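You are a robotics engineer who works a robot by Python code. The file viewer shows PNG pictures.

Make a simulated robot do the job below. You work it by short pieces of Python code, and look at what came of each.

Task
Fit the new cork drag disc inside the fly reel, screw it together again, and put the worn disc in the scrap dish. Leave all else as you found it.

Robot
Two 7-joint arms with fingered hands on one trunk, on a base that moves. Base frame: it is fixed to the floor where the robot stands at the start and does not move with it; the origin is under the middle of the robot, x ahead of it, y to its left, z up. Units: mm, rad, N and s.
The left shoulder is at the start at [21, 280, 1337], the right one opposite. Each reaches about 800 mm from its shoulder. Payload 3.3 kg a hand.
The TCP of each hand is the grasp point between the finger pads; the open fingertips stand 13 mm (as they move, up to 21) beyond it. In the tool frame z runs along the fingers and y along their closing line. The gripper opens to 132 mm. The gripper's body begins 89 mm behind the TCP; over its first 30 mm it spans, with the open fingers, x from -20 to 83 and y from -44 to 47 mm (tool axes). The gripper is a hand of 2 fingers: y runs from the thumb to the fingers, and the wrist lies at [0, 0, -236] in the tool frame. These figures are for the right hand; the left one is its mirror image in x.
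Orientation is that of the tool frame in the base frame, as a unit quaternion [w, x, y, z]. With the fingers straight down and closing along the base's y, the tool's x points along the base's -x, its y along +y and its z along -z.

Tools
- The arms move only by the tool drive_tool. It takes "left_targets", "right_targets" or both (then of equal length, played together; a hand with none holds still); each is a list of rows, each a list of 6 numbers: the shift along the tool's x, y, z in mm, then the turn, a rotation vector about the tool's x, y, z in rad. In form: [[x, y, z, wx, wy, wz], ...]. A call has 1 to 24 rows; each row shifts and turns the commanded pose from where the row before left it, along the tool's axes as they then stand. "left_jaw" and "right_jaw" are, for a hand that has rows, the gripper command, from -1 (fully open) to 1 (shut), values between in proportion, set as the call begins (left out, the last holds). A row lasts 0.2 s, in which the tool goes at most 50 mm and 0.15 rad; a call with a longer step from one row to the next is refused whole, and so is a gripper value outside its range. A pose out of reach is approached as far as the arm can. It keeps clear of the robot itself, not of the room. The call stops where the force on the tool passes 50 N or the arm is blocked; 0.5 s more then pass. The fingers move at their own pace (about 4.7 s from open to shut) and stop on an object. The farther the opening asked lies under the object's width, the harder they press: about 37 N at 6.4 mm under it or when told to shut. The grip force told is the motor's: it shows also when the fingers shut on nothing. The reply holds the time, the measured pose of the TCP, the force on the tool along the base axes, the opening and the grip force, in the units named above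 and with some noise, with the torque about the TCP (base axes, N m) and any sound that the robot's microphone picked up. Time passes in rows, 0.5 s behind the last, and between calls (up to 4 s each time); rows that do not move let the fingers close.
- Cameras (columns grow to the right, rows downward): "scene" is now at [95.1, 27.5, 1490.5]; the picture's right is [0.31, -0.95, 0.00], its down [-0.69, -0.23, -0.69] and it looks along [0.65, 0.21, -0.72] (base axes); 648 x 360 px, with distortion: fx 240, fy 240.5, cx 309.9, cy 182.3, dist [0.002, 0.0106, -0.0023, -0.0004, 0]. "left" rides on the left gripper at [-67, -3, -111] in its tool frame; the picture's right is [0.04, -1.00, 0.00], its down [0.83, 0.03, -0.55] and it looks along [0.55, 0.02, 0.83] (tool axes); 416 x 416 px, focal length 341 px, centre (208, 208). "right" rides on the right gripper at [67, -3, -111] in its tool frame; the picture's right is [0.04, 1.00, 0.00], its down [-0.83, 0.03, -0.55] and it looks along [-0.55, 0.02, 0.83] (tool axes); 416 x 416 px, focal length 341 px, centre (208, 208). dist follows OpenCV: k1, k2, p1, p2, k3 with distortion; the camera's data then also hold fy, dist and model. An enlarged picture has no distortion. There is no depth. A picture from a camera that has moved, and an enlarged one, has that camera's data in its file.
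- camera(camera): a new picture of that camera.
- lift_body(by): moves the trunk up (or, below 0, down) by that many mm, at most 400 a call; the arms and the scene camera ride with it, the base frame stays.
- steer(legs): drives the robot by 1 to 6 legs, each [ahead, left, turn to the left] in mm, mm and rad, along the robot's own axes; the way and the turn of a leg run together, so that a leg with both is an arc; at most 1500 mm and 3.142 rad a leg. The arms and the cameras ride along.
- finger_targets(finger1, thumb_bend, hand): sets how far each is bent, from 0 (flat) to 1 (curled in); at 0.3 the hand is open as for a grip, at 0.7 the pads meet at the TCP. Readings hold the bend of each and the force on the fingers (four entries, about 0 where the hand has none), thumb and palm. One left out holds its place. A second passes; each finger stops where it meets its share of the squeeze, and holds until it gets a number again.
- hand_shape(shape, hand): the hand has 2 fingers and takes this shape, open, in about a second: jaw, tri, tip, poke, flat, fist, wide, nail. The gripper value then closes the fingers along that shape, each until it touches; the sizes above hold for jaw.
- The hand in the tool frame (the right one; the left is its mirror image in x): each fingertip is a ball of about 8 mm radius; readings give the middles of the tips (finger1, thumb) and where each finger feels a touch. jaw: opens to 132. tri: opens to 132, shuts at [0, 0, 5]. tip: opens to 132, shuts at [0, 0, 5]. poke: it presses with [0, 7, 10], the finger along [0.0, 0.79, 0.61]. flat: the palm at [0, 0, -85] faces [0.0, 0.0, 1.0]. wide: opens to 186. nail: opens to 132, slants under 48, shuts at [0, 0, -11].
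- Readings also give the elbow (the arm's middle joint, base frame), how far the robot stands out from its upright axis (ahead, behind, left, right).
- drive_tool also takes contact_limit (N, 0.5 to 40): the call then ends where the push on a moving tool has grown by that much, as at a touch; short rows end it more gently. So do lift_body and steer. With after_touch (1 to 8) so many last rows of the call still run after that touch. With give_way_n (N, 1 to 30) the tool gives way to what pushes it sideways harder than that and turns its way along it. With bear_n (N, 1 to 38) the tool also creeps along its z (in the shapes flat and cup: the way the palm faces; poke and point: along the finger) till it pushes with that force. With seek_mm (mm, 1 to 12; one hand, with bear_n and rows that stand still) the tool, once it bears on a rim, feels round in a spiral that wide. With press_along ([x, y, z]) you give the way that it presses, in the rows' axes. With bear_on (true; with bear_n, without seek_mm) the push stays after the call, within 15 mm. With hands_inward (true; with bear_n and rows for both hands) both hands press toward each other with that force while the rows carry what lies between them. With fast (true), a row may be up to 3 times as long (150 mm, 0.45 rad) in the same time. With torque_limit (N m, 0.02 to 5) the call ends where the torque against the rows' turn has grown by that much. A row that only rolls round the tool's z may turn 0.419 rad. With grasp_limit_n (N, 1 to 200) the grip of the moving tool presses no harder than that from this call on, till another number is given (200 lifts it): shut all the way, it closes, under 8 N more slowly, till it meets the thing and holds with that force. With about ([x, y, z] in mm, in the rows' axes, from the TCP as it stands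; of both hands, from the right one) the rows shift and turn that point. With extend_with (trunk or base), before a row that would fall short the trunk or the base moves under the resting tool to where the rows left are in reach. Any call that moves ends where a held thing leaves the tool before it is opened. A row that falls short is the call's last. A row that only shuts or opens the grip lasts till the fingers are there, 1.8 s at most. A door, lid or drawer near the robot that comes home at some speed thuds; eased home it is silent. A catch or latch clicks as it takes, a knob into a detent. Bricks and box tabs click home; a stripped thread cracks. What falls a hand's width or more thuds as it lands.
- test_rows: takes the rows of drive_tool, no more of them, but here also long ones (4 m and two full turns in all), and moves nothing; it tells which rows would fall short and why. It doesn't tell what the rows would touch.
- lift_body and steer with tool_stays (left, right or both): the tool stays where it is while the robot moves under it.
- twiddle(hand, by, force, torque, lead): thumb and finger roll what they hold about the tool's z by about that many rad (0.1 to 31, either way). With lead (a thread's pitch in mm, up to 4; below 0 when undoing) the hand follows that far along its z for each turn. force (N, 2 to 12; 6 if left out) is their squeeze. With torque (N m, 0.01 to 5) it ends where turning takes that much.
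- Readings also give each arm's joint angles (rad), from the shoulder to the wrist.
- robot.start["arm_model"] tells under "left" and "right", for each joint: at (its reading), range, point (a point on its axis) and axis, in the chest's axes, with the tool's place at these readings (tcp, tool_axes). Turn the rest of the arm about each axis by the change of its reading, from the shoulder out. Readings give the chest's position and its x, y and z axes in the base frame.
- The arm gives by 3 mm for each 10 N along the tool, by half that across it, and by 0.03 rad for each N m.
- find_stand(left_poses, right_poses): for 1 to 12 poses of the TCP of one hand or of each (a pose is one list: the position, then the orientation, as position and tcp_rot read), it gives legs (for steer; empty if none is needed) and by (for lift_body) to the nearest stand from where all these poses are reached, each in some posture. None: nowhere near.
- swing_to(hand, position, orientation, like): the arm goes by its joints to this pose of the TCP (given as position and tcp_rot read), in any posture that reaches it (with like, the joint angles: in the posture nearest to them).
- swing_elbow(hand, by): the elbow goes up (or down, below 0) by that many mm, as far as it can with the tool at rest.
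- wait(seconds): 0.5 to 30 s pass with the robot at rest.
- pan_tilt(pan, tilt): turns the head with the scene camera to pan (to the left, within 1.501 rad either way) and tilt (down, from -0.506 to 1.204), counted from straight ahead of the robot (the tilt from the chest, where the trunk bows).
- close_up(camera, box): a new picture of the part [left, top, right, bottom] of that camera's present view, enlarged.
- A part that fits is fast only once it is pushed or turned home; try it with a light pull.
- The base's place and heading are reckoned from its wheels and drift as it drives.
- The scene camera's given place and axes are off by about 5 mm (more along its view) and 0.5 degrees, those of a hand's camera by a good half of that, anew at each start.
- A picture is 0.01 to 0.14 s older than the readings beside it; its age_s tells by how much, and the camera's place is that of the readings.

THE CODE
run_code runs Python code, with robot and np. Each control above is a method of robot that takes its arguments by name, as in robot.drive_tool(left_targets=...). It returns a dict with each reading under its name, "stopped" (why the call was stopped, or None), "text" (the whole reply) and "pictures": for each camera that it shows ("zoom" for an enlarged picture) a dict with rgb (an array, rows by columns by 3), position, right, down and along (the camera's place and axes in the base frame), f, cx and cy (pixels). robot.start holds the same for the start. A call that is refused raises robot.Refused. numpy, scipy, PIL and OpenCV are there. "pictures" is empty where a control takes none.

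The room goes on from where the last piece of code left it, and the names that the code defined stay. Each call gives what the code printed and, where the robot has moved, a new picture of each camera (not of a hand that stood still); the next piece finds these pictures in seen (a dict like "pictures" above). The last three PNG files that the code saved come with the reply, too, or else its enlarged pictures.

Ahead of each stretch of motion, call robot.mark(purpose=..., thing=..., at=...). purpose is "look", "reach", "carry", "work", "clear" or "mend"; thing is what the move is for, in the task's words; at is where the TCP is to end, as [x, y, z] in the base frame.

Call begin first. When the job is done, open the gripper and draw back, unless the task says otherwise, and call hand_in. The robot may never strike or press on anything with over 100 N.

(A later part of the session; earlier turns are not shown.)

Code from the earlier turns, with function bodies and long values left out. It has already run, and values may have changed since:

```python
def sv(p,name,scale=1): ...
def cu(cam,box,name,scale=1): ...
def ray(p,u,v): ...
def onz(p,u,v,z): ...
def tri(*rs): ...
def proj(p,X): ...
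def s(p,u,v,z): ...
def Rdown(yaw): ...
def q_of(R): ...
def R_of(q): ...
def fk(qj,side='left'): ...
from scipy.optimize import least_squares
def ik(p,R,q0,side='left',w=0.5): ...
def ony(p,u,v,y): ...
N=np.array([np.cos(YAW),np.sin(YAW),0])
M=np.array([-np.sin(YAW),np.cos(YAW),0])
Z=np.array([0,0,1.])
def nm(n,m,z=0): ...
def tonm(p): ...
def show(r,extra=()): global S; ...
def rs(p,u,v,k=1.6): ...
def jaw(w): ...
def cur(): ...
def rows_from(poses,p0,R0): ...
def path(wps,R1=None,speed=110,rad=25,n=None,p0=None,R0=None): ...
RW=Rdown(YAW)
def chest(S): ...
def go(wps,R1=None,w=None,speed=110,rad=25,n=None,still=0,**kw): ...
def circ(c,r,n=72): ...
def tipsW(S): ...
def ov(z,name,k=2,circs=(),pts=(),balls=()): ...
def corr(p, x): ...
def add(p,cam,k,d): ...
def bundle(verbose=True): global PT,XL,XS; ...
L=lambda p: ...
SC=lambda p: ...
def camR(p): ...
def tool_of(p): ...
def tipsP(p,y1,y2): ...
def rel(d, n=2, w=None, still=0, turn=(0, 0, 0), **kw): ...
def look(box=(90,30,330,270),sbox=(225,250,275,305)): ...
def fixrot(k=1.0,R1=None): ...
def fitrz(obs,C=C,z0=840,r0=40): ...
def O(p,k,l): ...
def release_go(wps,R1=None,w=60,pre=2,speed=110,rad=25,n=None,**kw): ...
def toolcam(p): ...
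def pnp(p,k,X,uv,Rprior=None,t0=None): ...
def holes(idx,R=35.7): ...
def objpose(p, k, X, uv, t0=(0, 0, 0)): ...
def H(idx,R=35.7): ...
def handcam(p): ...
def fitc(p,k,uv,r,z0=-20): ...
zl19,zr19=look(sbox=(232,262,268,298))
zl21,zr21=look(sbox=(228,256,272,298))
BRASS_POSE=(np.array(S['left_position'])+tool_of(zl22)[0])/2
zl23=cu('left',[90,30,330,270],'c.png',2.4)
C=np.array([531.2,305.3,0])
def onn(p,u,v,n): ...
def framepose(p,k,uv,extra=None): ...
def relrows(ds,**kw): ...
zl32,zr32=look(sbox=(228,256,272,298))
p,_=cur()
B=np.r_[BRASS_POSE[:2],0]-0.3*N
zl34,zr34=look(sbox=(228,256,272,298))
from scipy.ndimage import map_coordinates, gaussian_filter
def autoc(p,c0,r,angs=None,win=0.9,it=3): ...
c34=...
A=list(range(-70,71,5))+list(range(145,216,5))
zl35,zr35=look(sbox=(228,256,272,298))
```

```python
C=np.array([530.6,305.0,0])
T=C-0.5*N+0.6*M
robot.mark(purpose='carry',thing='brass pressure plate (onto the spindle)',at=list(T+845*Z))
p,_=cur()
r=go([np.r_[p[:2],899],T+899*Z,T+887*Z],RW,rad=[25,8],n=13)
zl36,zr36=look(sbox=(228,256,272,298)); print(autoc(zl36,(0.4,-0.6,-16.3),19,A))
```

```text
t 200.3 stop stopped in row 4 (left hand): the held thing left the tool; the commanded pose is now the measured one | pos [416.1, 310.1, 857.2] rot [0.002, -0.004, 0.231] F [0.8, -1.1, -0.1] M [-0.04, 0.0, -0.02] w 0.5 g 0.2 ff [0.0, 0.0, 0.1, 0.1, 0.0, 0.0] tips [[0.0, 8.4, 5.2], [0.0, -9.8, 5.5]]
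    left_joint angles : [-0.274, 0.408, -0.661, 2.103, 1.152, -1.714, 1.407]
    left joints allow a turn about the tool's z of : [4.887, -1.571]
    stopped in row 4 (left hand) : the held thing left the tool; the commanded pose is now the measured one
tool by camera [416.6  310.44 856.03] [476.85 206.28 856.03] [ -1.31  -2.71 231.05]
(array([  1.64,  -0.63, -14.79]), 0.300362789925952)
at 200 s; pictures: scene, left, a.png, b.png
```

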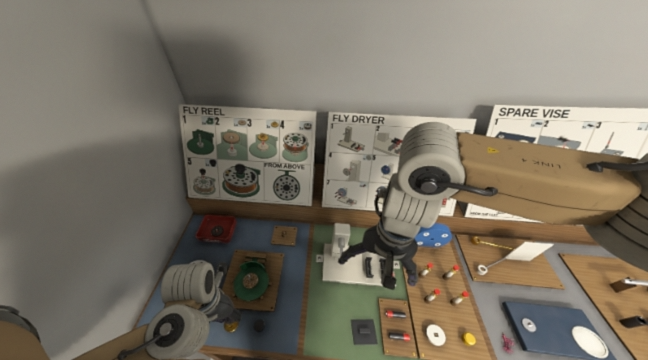

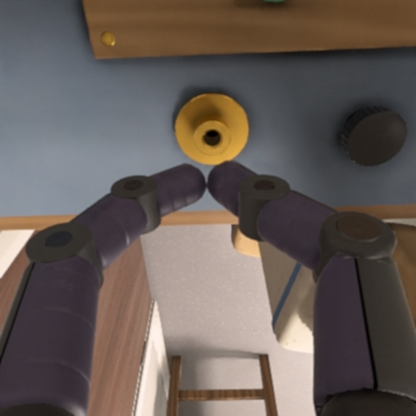

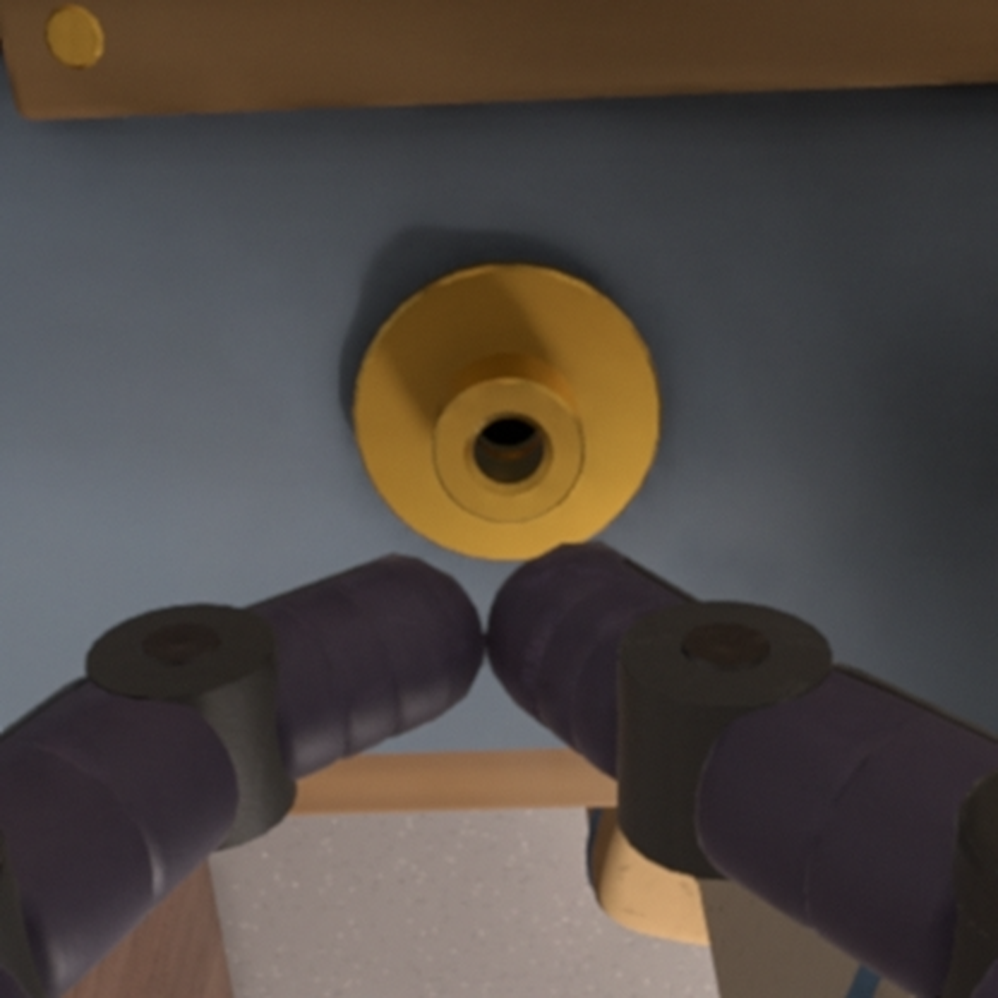

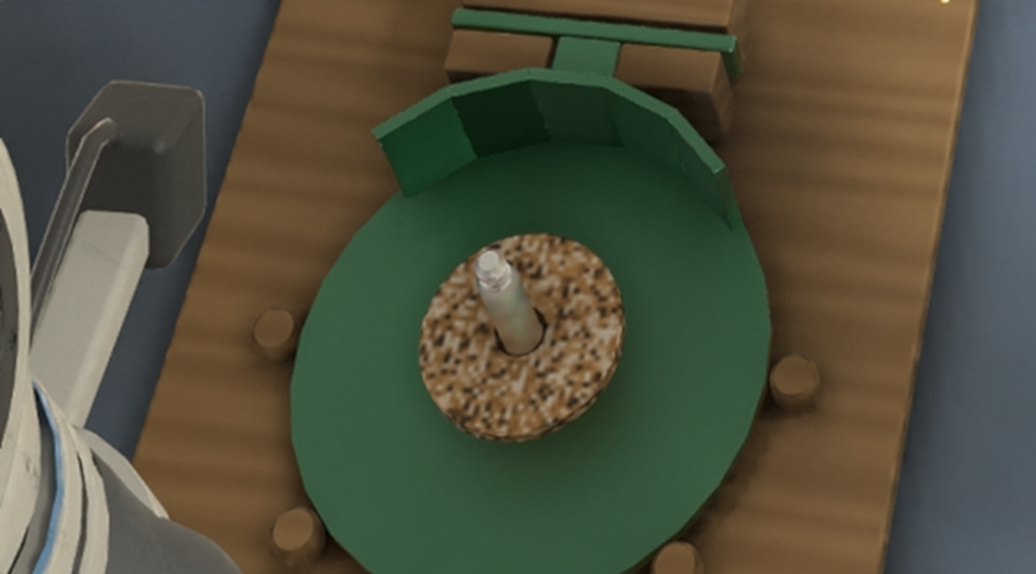

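```python
c=fitc(zl36,2.4,[(507,262),(400,305),(354,410),(390,510),(490,560),(625,510),(661,410),(620,308)],19,-50); print(c)
c=autoc(zl36,c[0],19,list(range(-120,170,5))); print(c)
c=c[0]
robot.mark(purpose='mend',thing='brass pressure plate (grip again)',at=list(BRASS_POSE))
r=rel((c[0]+0.8,c[1]+0.3,c[2]+21),n=5,w=25)
zl37,zr37=look(sbox=(210,305,254,345)); print(autoc(zl37,(-0.8,-0.3,-21.5),19,A,win=2))
```

```text
(array([  2.66,  -3.93, -53.17]), np.float64(0.2155622192821447))
(array([  1.93,  -3.89, -55.29]), 0.098336020504032)
t 201.7 stop None | pos [418.9, 308.0, 824.7] rot [-0.004, 0.0, 0.233] F [0.2, -0.3, -0.1] M [0.04, 0.0, 0.02] w 24.5 g 0.1 ff [0.1, 0.0, 0.0, 0.1, 0.1, 0.0] tips [[-0.3, 19.7, 5.2], [-0.7, -21.3, 4.4]]
    left joints allow a turn about the tool's z of : [5.76, -2.094]
tool by camera [420.16 308.25 824.58] [479.81 203.33 824.58] [ -3.54  -2.04 231.56]
(array([  0.25,   0.22, -22.19]), 0.008139200807804059)
at 202 s; pictures: scene, left, a.png, b.png
```

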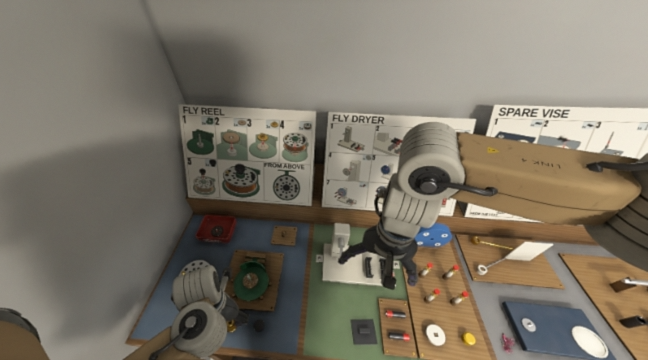

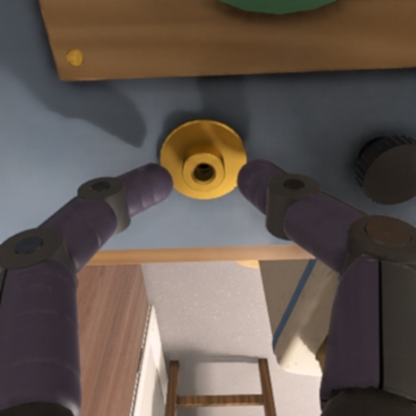

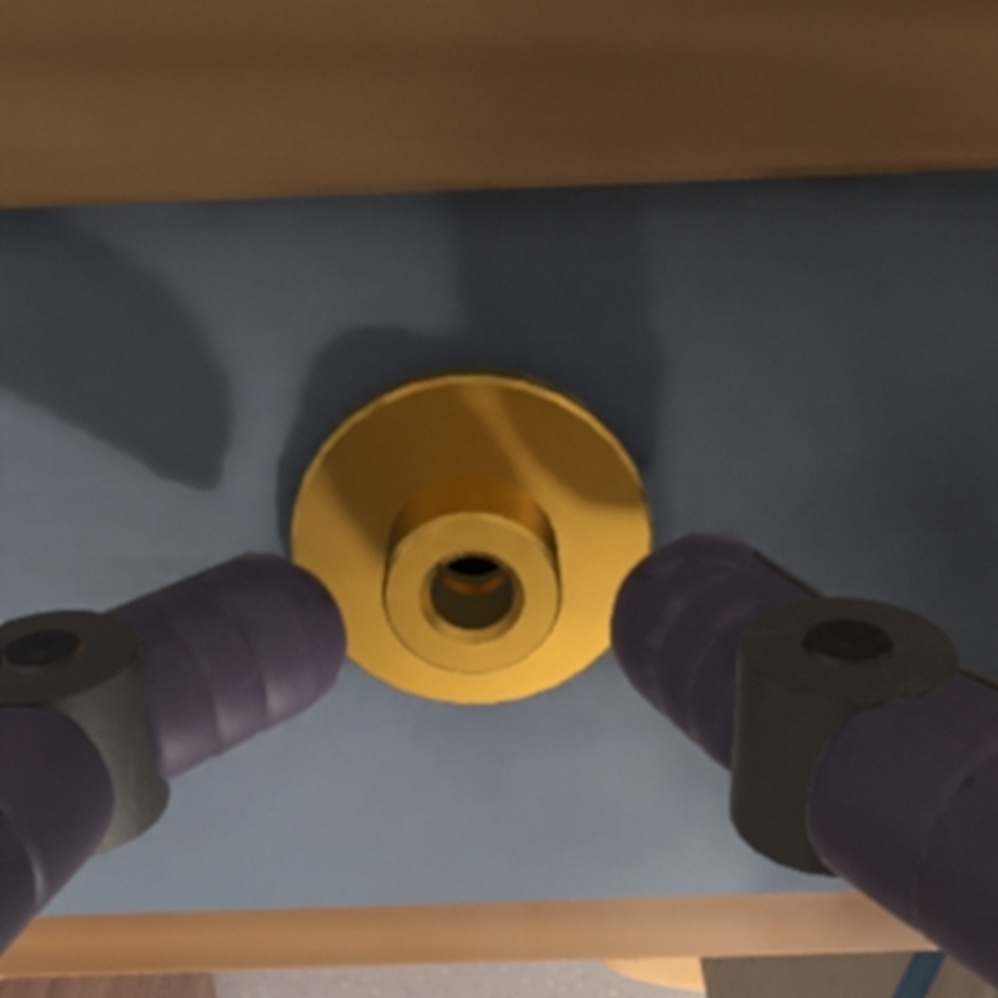

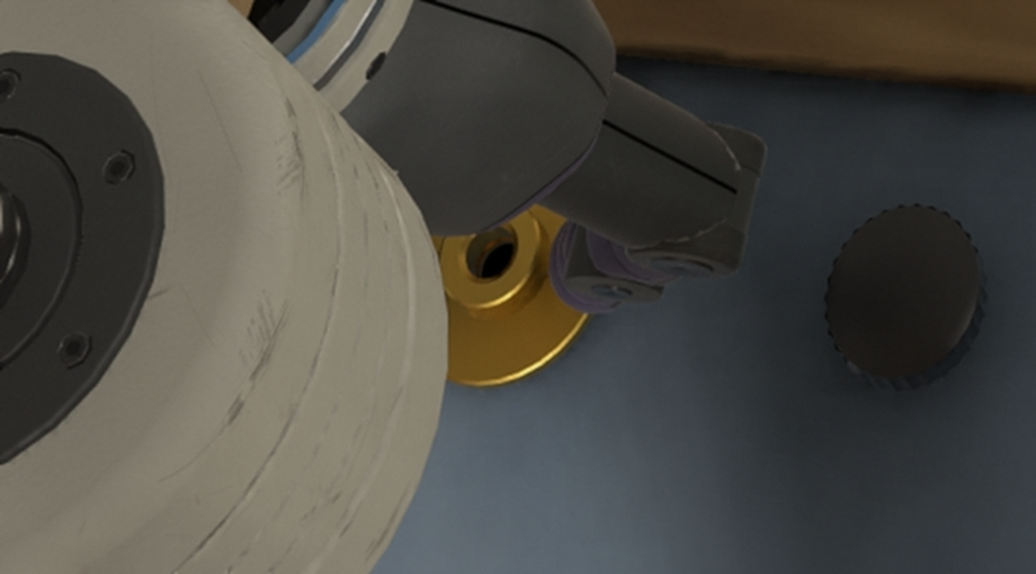

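```python
r=rel((1.3,0.4,-6.6),n=2)
r=show(robot.drive_tool(left_targets=[[0.]*6]*3,left_jaw=1.0,grasp_limit_n=1.5))
z=cu('left',[90,30,330,270],'c.png',2.4); print(autoc(z,(-0.8,-0.3,-15.8),19,A))
r=rel((0,0,-2.0),n=1,still=2)
zl38,zr38=look(sbox=(210,305,254,345)); print(autoc(zl38,(-0.8,-0.3,-15),19,A))
```

```text
t 202.6 stop None | pos [419.9, 309.5, 817.1] rot [-0.002, -0.002, 0.233] F [0.1, 0.5, 0.9] M [0.01, -0.03, -0.03] w 24.5 g 0.0 ff [0.0, 0.0, 0.0, 0.0, 0.1, 0.1] tips [[-0.3, 19.7, 5.2], [-0.7, -21.3, 4.4]]
    left joints allow a turn about the tool's z of : [5.934, -2.094]
t 203.5 stop None | pos [419.8, 309.4, 817.2] rot [-0.002, -0.002, 0.233] F [0.1, -0.1, -0.3] M [0.02, 0.01, -0.03] w 17.8 g 1.5 ff [1.8, 0.1, 0.0, 0.1, 1.7, 0.0] tips [[-0.1, 19.2, 6.1], [-0.5, -17.6, 5.3]]
    left_mean force : [0.18, 0.23, 0.54]
    left_touch : [[-2.3, 18.0, 14.0], [2.4, -18.2, 11.7]]
    right_mean force : [-0.03, -0.19, 0.13]
    left joints allow a turn about the tool's z of : [5.934, -2.094]
(array([ -0.65,  -1.44, -14.51]), 0.03267542117554356)
t 204.2 stop None | pos [419.9, 309.2, 816.7] rot [-0.002, -0.002, 0.233] F [-0.4, 1.4, 6.9] M [0.06, 0.05, 0.01] w 18.5 g 1.6 ff [5.8, 0.0, 0.0, 0.1, 3.2, 0.1] tips [[-0.1, 19.2, 6.1], [-0.5, -17.6, 5.3]]
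    left_mean force : [-1.31, 0.71, 6.13]
    left_touch : [[-1.2, 18.0, 14.3], [0.0, -18.2, 13.2]]
    right_mean force : [0.0, -0.57, -0.24]
    left joints allow a turn about the tool's z of : [5.934, -2.269]
tool by camera [420.78 307.8  817.47] [480.3  202.74 817.47] [  0.67  -3.5  232.23]
(array([ -0.76,  -1.19, -14.14]), 0.04258040422365994)
at 204 s; pictures: scene, left, c.png, a.png, b.png
```

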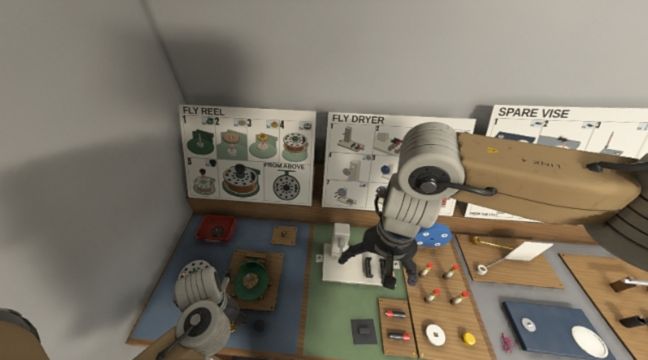

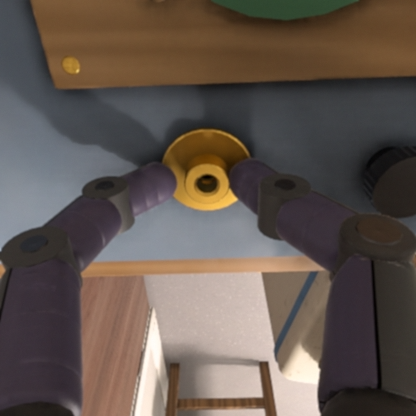

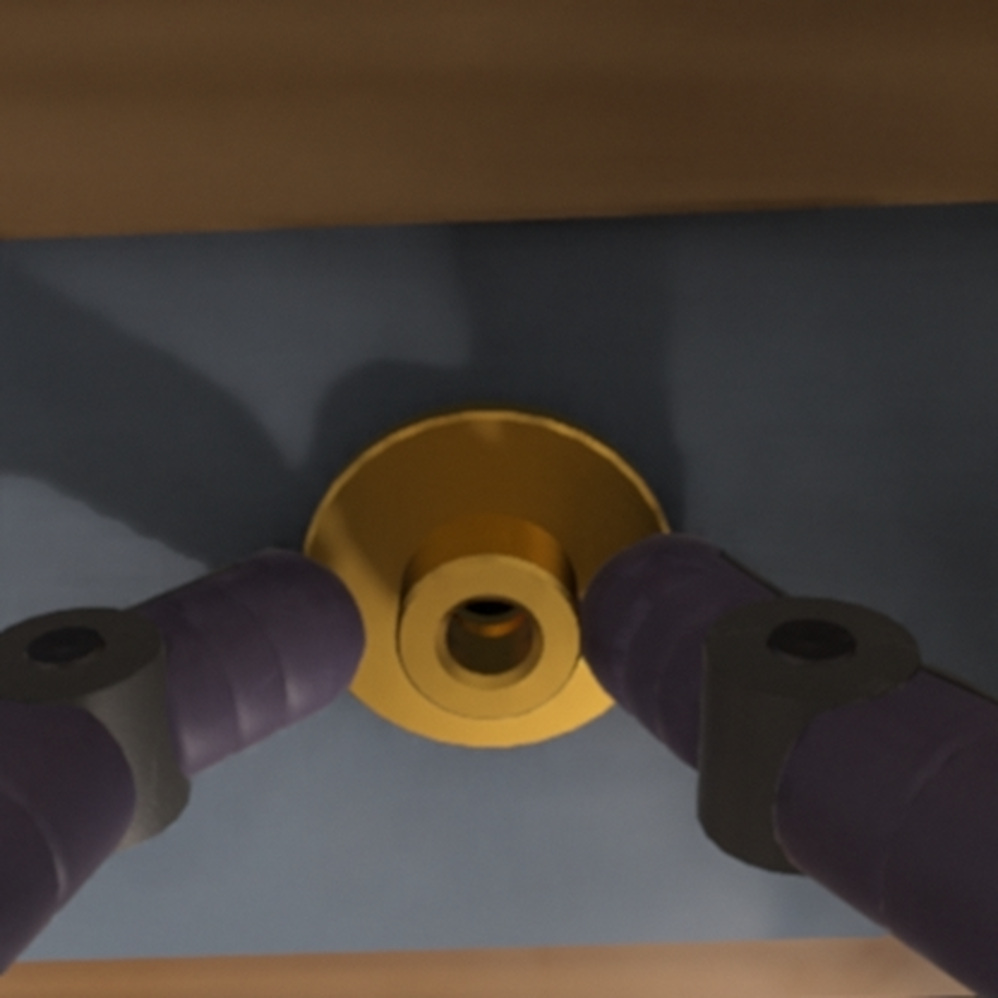

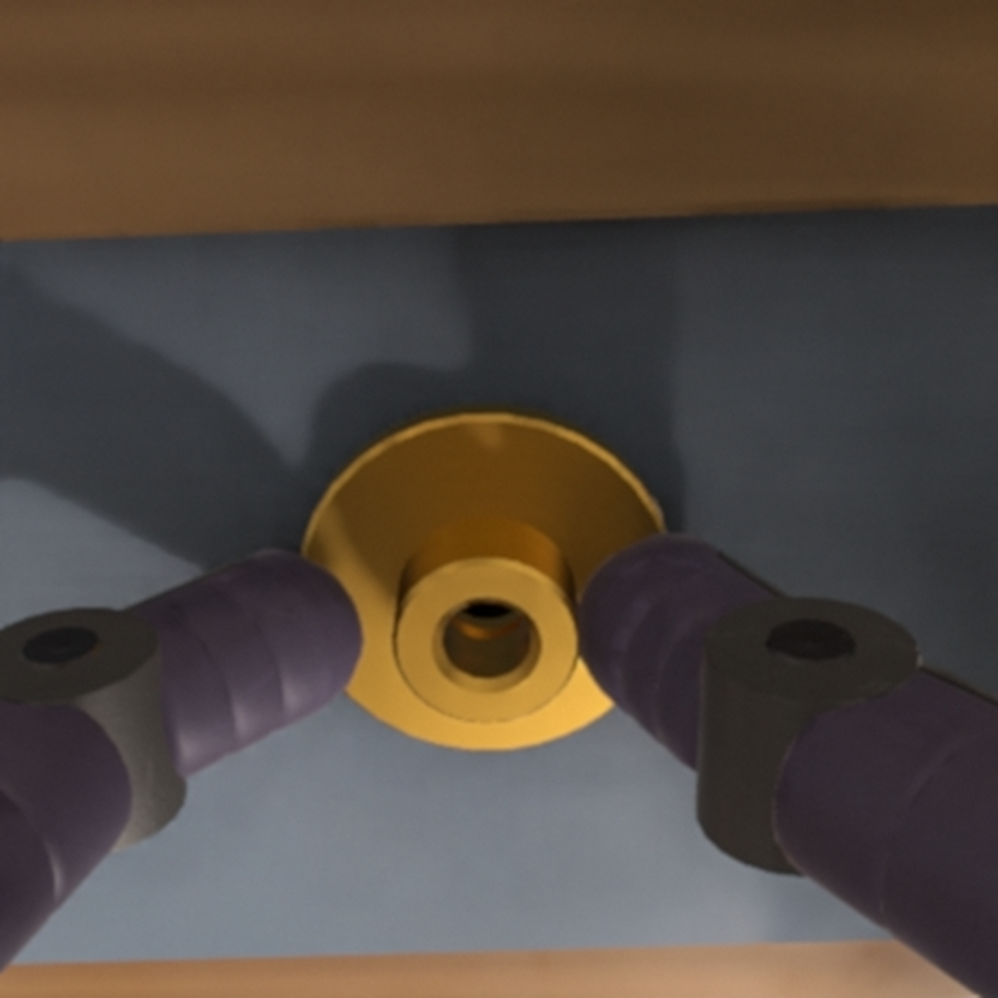

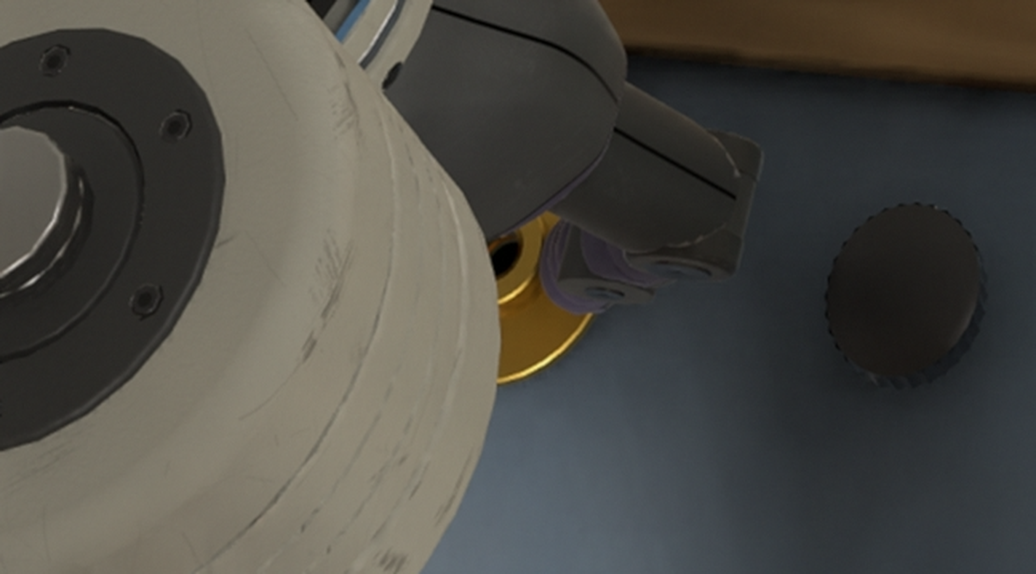

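```python
r=rel((0,-0.7,3.8),n=1,w=22)
r=show(robot.drive_tool(left_targets=[[0.]*6]*2,left_jaw=1.0,grasp_limit_n=1.5))
z=cu('left',[90,30,330,270],'c.png',2.4); print(autoc(z,(-0.8,-0.3,-15.8),19,A))
t=r.get('left_touch')
if t and all(x is not None and abs(x[1])<12 for x in t):
    r=rel((0,0,-2.2),n=1,still=2)
    zl38,zr38=look(sbox=(210,305,254,345)); print(autoc(zl38,(-0.8,-0.3,-15),19,A))
```

```text
t 204.9 stop None | pos [421.1, 308.1, 818.8] rot [-0.002, 0.0, 0.231] F [-0.3, -0.8, -0.7] M [0.03, 0.0, 0.01] w 21.9 g 0.1 ff [0.0, 0.1, 0.1, 0.1, 0.0, 0.0] tips [[-0.3, 18.1, 5.2], [0.1, -19.2, 5.3]]
    left joints allow a turn about the tool's z of : [5.934, -2.094]
t 205.7 stop None | pos [421.1, 308.0, 818.9] rot [-0.002, 0.0, 0.231] F [-0.1, 0.2, 0.2] M [0.04, 0.0, 0.02] w 15.7 g 1.5 ff [1.3, 0.0, 0.1, 0.0, 1.5, 0.0] tips [[-0.4, 16.7, 5.0], [0.0, -15.1, 4.7]]
    left_mean force : [0.23, 0.03, 0.04]
    left_touch : [[-0.2, 8.8, 5.2], [-0.2, -8.1, 5.0]]
    right_mean force : [0.17, 0.12, -0.15]
    left joints allow a turn about the tool's z of : [5.934, -2.094]
(array([ -0.56,   0.29, -16.04]), 0.05306656173583235)
t 206.4 stop None | pos [421.3, 307.9, 818.4] rot [-0.004, -0.002, 0.233] F [-0.3, -0.3, 4.3] M [0.01, -0.03, -0.01] w 15.4 g 1.4 ff [3.1, 0.0, 0.0, 0.1, 4.8, 0.0] tips [[-0.4, 16.7, 5.0], [0.0, -15.1, 4.7]]
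    left_mean force : [-0.4, -0.29, 3.68]
    left_touch : [[-0.5, 12.0, 8.2], [-0.2, -12.7, 11.2]]
    right_mean force : [0.03, 0.67, -0.04]
    left joints allow a turn about the tool's z of : [5.934, -2.094]
tool by camera [421.02 308.03 818.85] [480.59 202.91 818.85] [ -3.58  -2.54 231.93]
(array([ -0.6 ,   0.83, -15.43]), 0.04261968398162175)
at 206 s; pictures: scene, left, c.png, a.png, b.png
```

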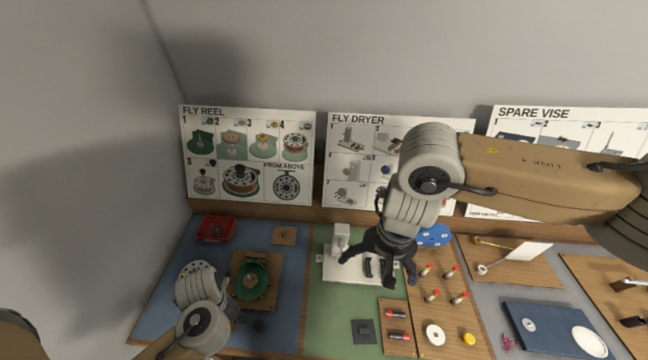

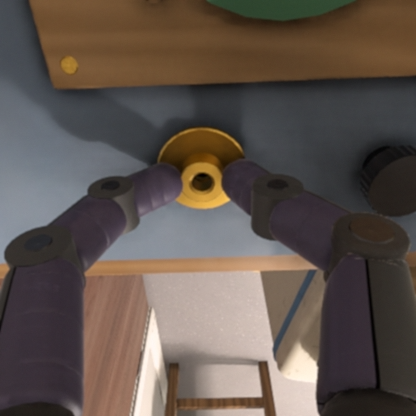

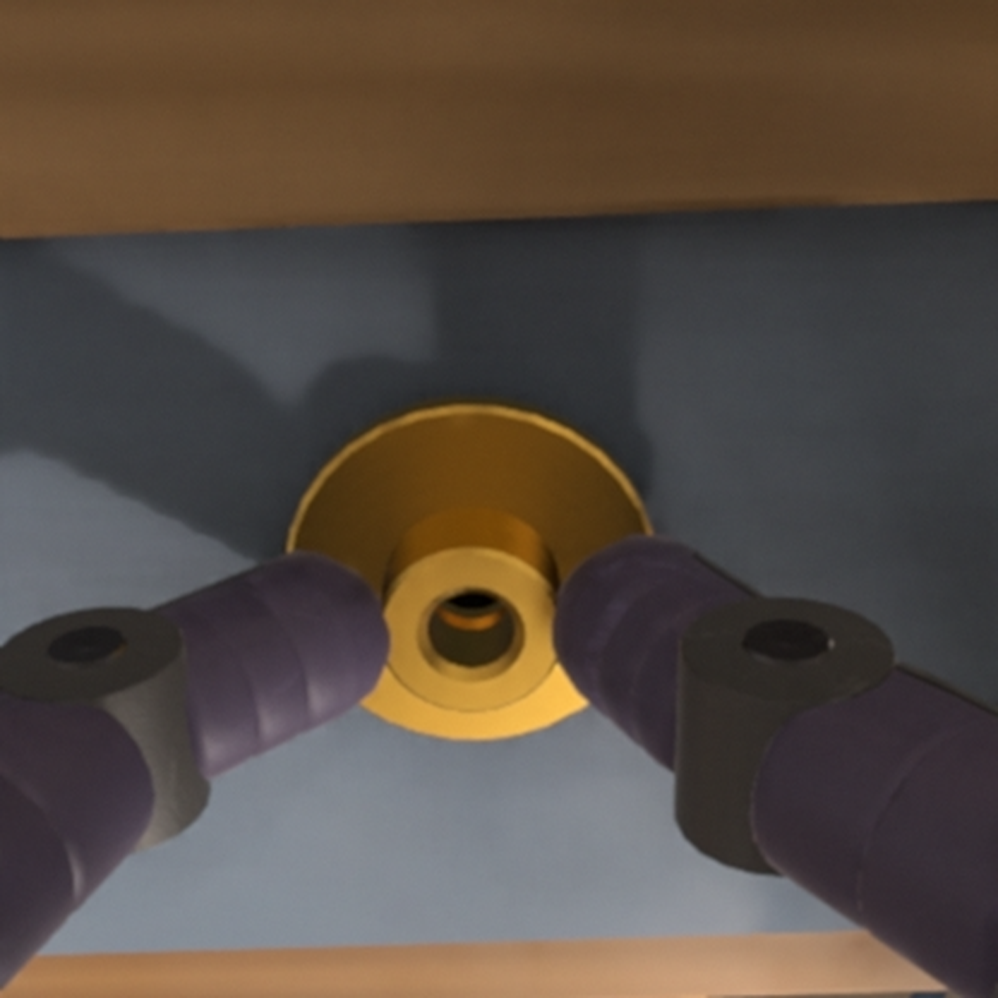

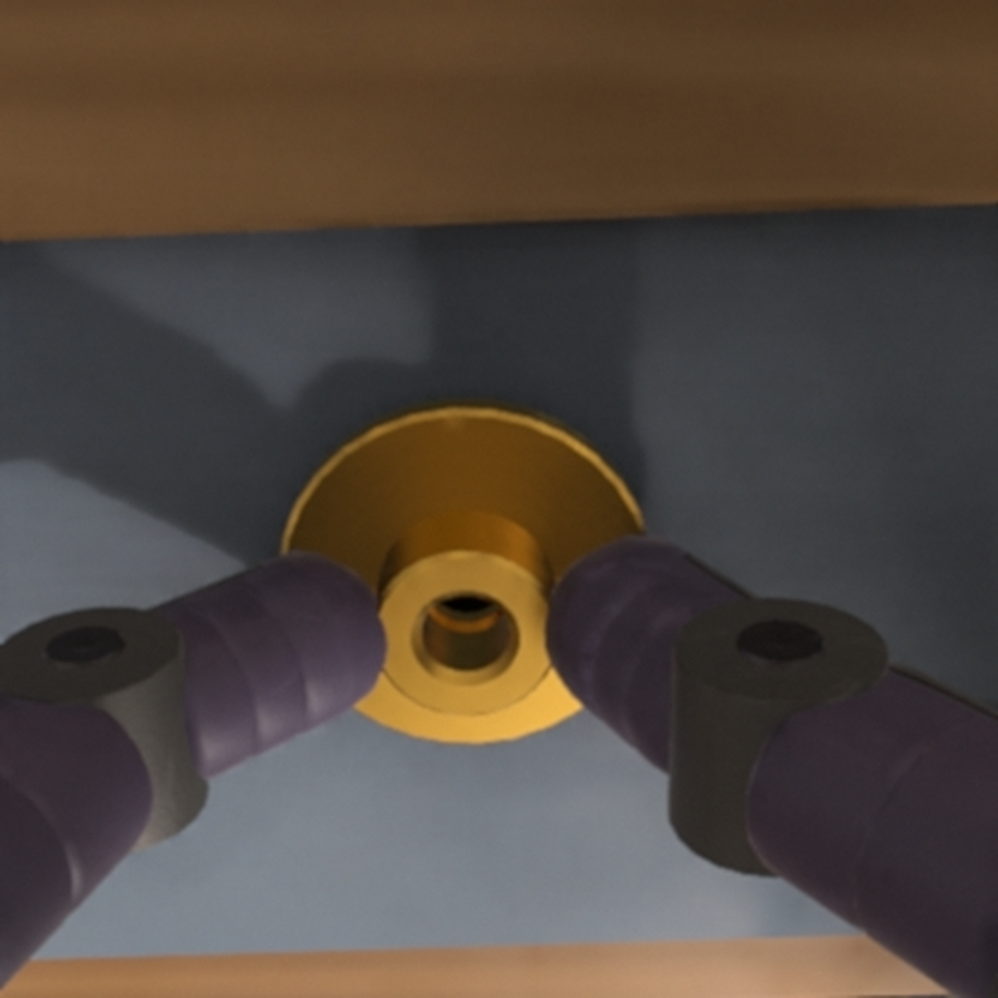

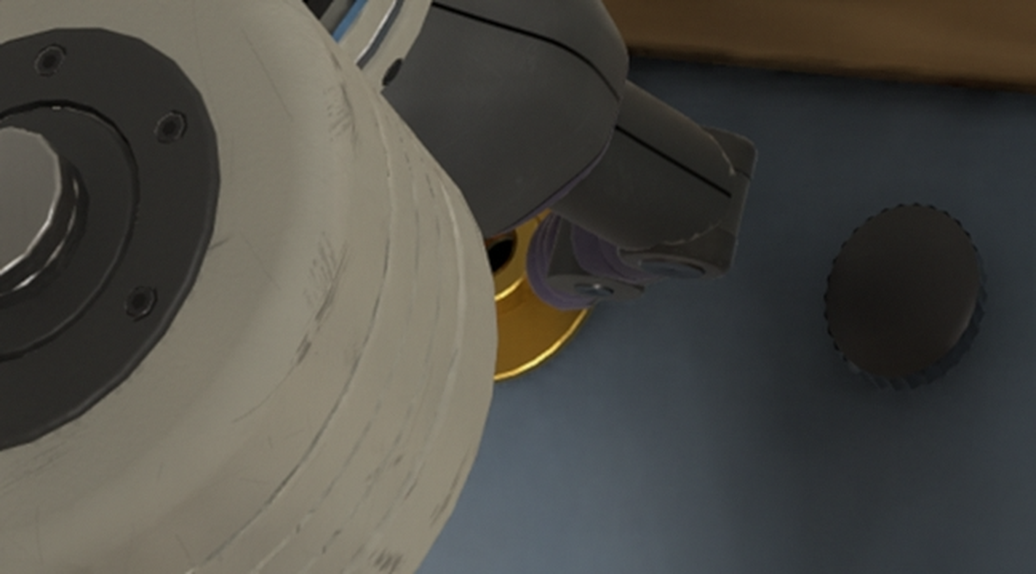

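```python
r=show(robot.drive_tool(left_targets=[[0.]*6]*3,left_jaw=1.0,grasp_limit_n=5))
z=cu('left',[90,30,330,270],'c.png',2.4); print(autoc(z,(-0.8,0.3,-15.2),19,A))
robot.mark(purpose='carry',thing='brass pressure plate (onto the spindle)',at=list(C+845*Z))
r=relrows([(0,0,2),(0,0,3),(0,0,4),(0,0,4)])
zl39,zr39=look(sbox=(210,305,254,345)); print(autoc(zl39,(-0.8,0.3,-15.3),19,A))
```

```text
t 207.1 stop None | pos [421.3, 306.8, 818.5] rot [-0.004, -0.002, 0.233] F [-0.3, 0.2, 4.2] M [-0.02, -0.03, -0.03] w 15.4 g 4.7 ff [5.9, 0.0, 0.0, 0.0, 6.3, 0.0] tips [[-0.4, 16.7, 5.0], [-0.4, -15.6, 4.1]]
    left_mean force : [-0.27, 0.39, 4.21]
    left_touch : [[-0.3, 11.4, 7.2], [0.2, -11.5, 7.4]]
    right_mean force : [-0.28, 0.3, -0.09]
    left joints allow a turn about the tool's z of : [5.934, -2.094]
(array([ -0.71,   0.55, -15.19]), 0.055141100618742556)
t 208.2 stop None | pos [421.2, 308.6, 830.0] rot [0.0, -0.004, 0.233] F [0.3, -0.5, 0.2] M [0.04, 0.03, 0.01] w 15.4 g 5.4 ff [4.3, 0.0, 0.1, 0.0, 4.3, 0.0] tips [[0.5, 15.2, 5.0], [-0.4, -15.6, 4.1]]
    left_touch : [[0.5, 10.3, 5.6], [0.0, -7.4, 5.2]]
    left joints allow a turn about the tool's z of : [5.76, -1.92]
tool by camera [421.09 307.95 829.15] [480.64 202.82 829.15] [ -2.23  -2.48 230.91]
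(array([ -0.66,   0.49, -15.72]), 0.050279255823454605)
at 208 s; pictures: scene, left, c.png, a.png, b.png
```

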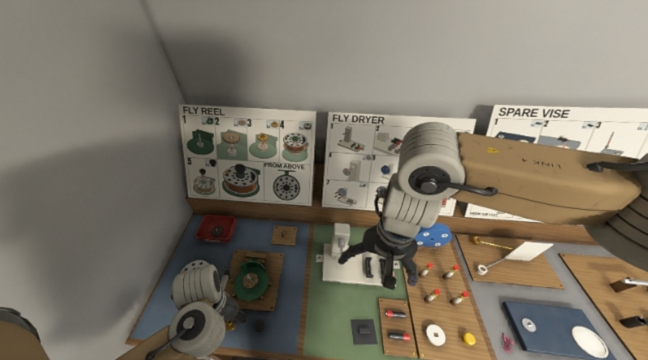

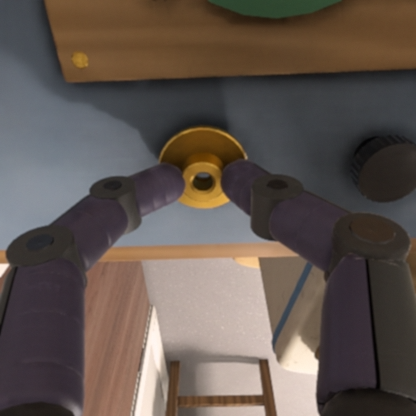

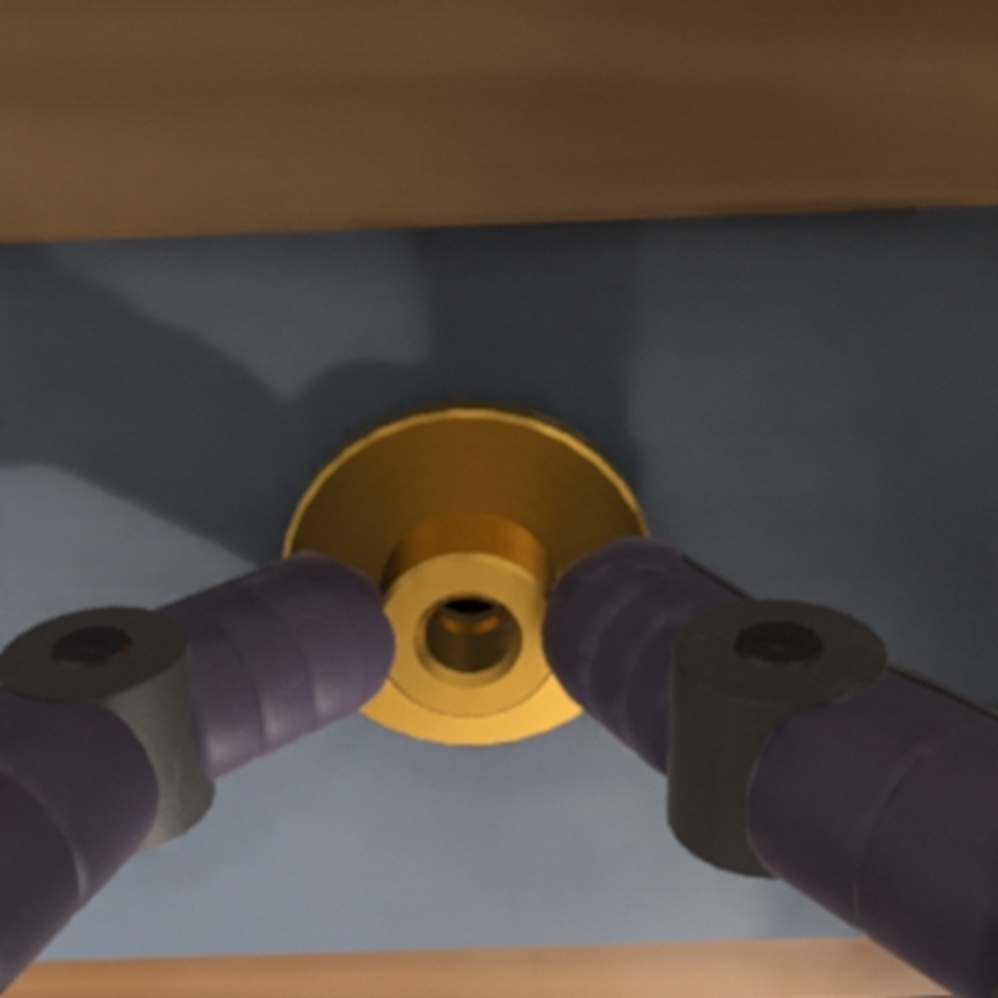

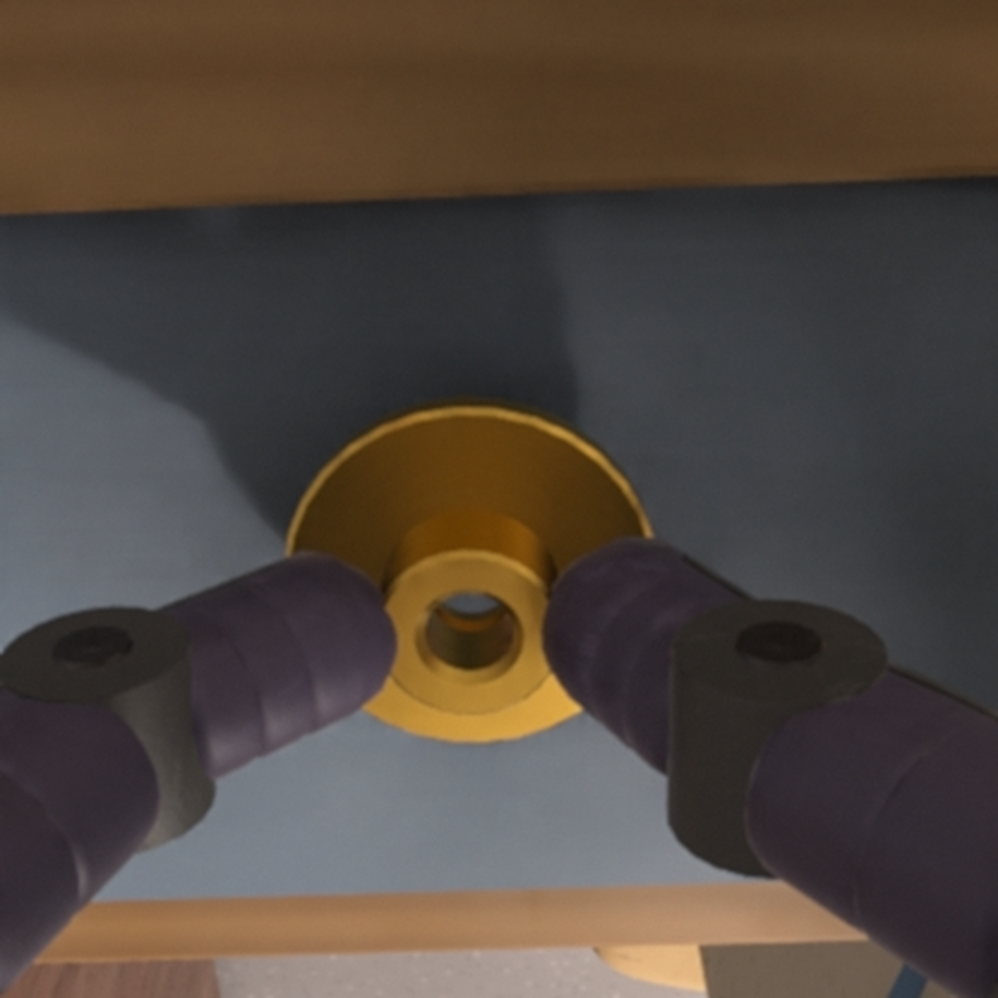

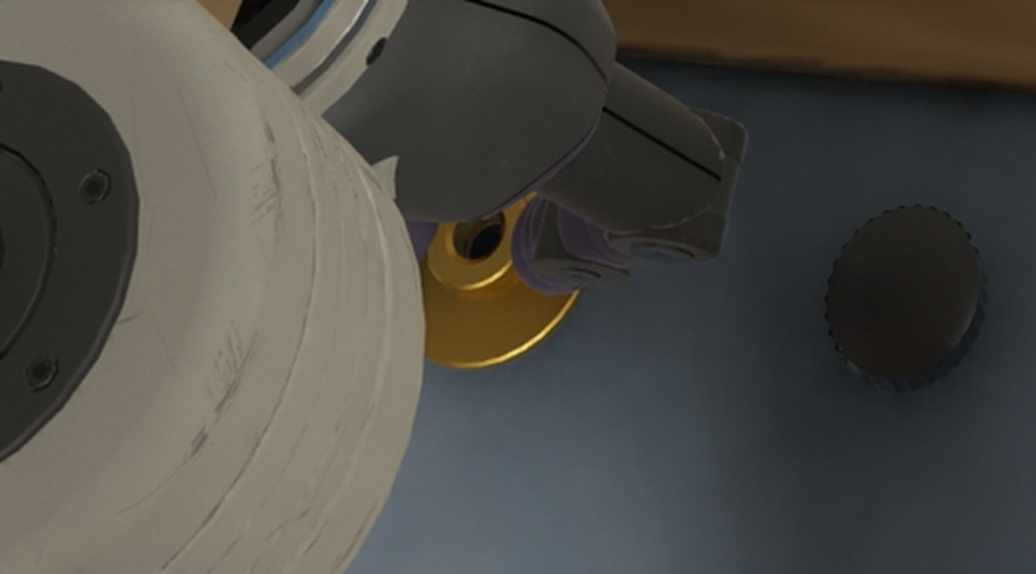

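```python
T=C+0.4*N-0.5*M
r=go([nm(545,182,890),T+888*Z],RW,rad=10,n=13)
zl40,zr40=look(sbox=(228,256,272,298)); print(autoc(zl40,(-0.6,0.5,-15.7),19,A))
```

```text
t 211.1 stop None | pos [531.9, 303.3, 887.4] rot [0.0, 0.002, 0.231] F [0.2, 0.9, -1.2] M [-0.02, -0.01, -0.02] w 15.4 g 5.0 ff [4.2, 0.1, 0.0, 0.2, 4.3, 0.0] tips [[0.5, 15.2, 5.0], [-0.4, -15.6, 4.1]]
    left_touch : [[-0.3, 10.3, 4.3], [-0.4, -8.3, 4.9]]
    left_joint angles : [0.089, 0.307, -0.592, 1.862, 1.033, -1.925, 1.391]
    left joints allow a turn about the tool's z of : [5.061, -1.745]
tool by camera [531.05 304.22 887.33] [586.8  173.89 887.33] [ -1.23   0.41 230.89]
(array([ -0.56,   0.32, -15.41]), 0.0678661388380064)
at 211 s; pictures: scene, left, a.png, b.png
```

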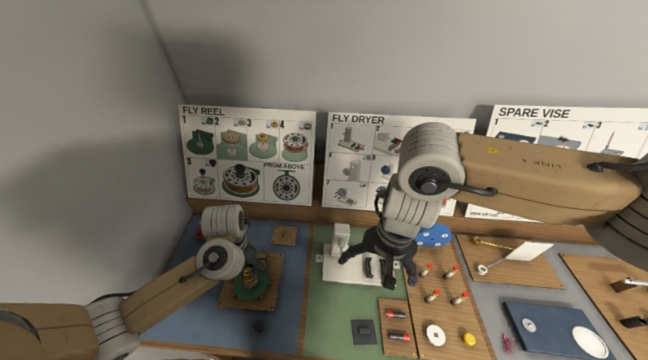

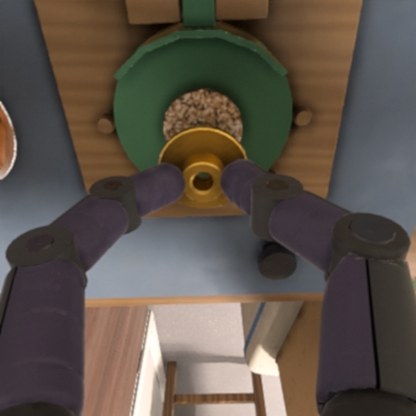

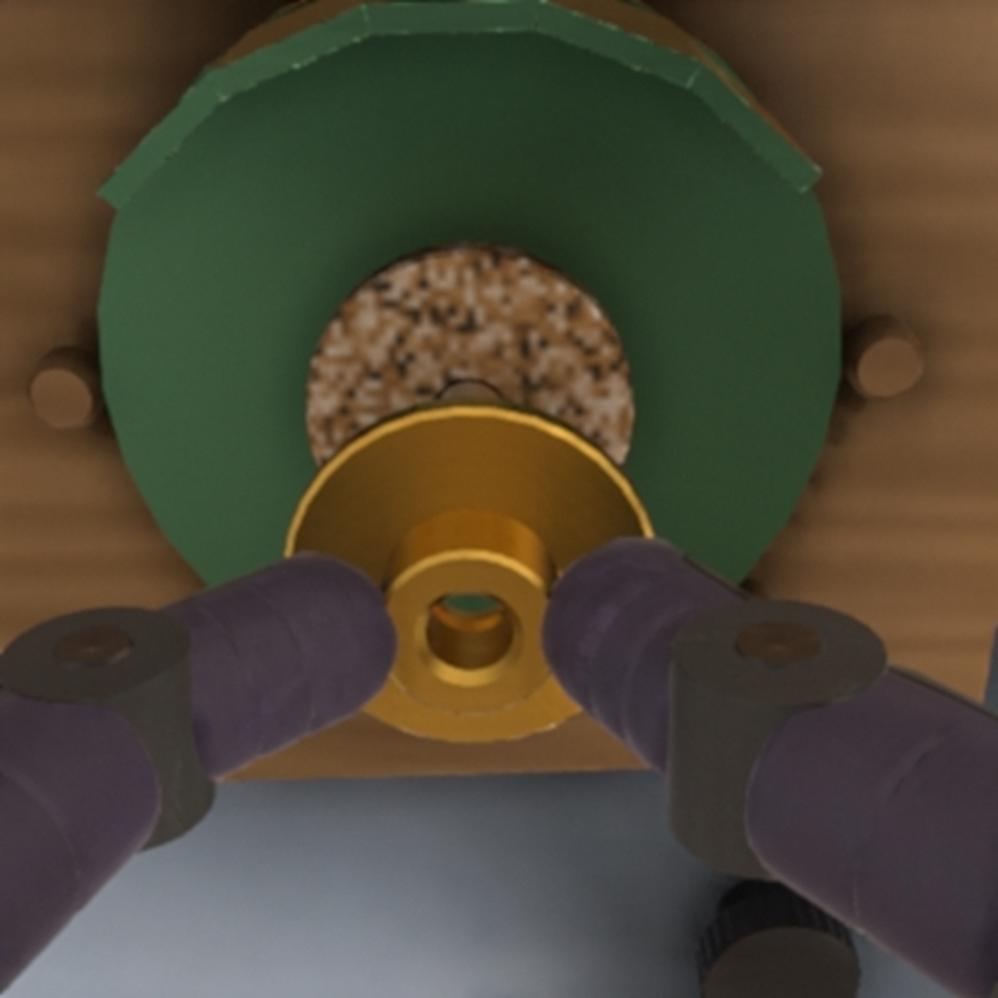

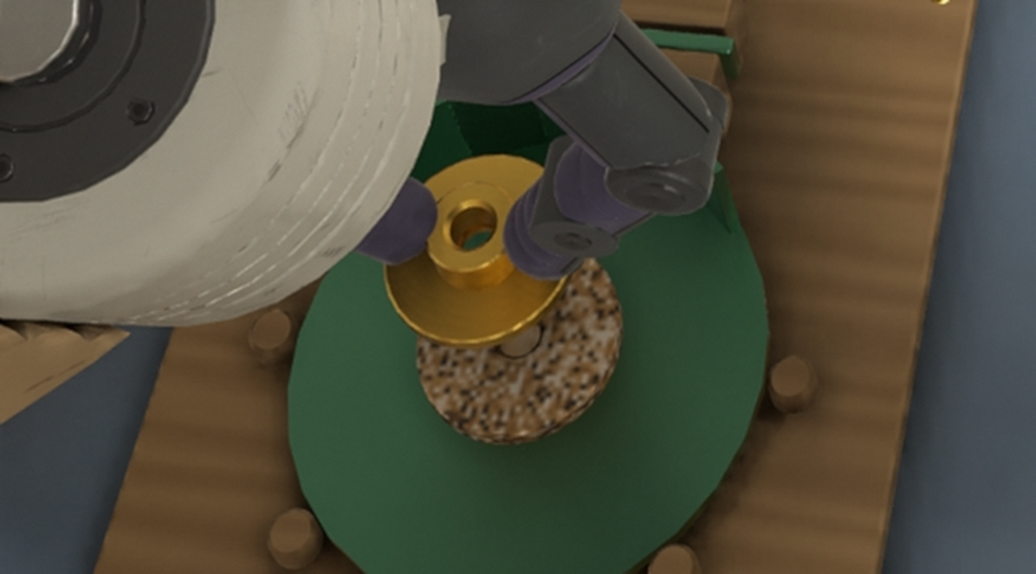

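```python
print('40',framepose(zl40,2.4,[(98,193),(201,78),(362,5),(543,-1),(702,63),(823,175)]),tonm(tool_of(zl40)[0]))
print('21',framepose(zl21,2.4,[(113,204),(217,93),(378,21),(554,18),(712,80),(833,191)]),tonm(tool_of(zl21)[0]))
print('32',framepose(zl32,2.4,[(48,265),(171,138),(356,55),(557,50),(742,124),(880,247)]),tonm(tool_of(zl32)[0]))
print(autoc(zl40,(0,0.5,-60),20.5,list(range(-100,101,5)),win=1.5))
```

```text
40 (array([ -0.38,  -0.98, 886.15]), 24, np.float64(2.05)) [586.8  173.89 887.33]
21 (array([  1.22,   0.07, 886.88]), 28, np.float64(1.92)) [588.42 175.66 888.83]
32 (array([  1.02,  -0.38, 863.07]), 27, np.float64(1.68)) [587.3  174.53 861.97]
(array([  1.59,   0.68, -58.11]), 0.16969853082910902)
at 211 s; pictures: none, as the robot has not moved
```

```python
r=relrows([(0.6,0.9,-2.5)]+[(0,0,-2.5)]*5,contact_limit=2)
zl41,zr41=look(sbox=(228,256,272,298)); print(autoc(zl41,(-0.6,0.5,-15.7),19,A))
```

```text
t 212.6 stop None | pos [531.8, 305.2, 871.8] rot [0.0, 0.002, 0.231] F [0.2, -0.1, 0.0] M [0.02, -0.02, 0.02] w 15.4 g 4.7 ff [4.6, 0.0, 0.1, 0.0, 4.3, 0.1] tips [[0.5, 15.2, 5.0], [-0.4, -15.6, 4.1]]
    left_touch : [[0.0, 10.0, 5.5], [0.5, -9.3, 5.4]]
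    left joints allow a turn about the tool's z of : [5.236, -1.745]
tool by camera [532.6  303.92 871.54] [588.24 173.24 871.54] [ -3.49   0.3  231.73]
(array([ -0.22,   0.4 , -13.63]), 0.12015388785513714)
at 213 s; pictures: scene, left, a.png, b.png
```

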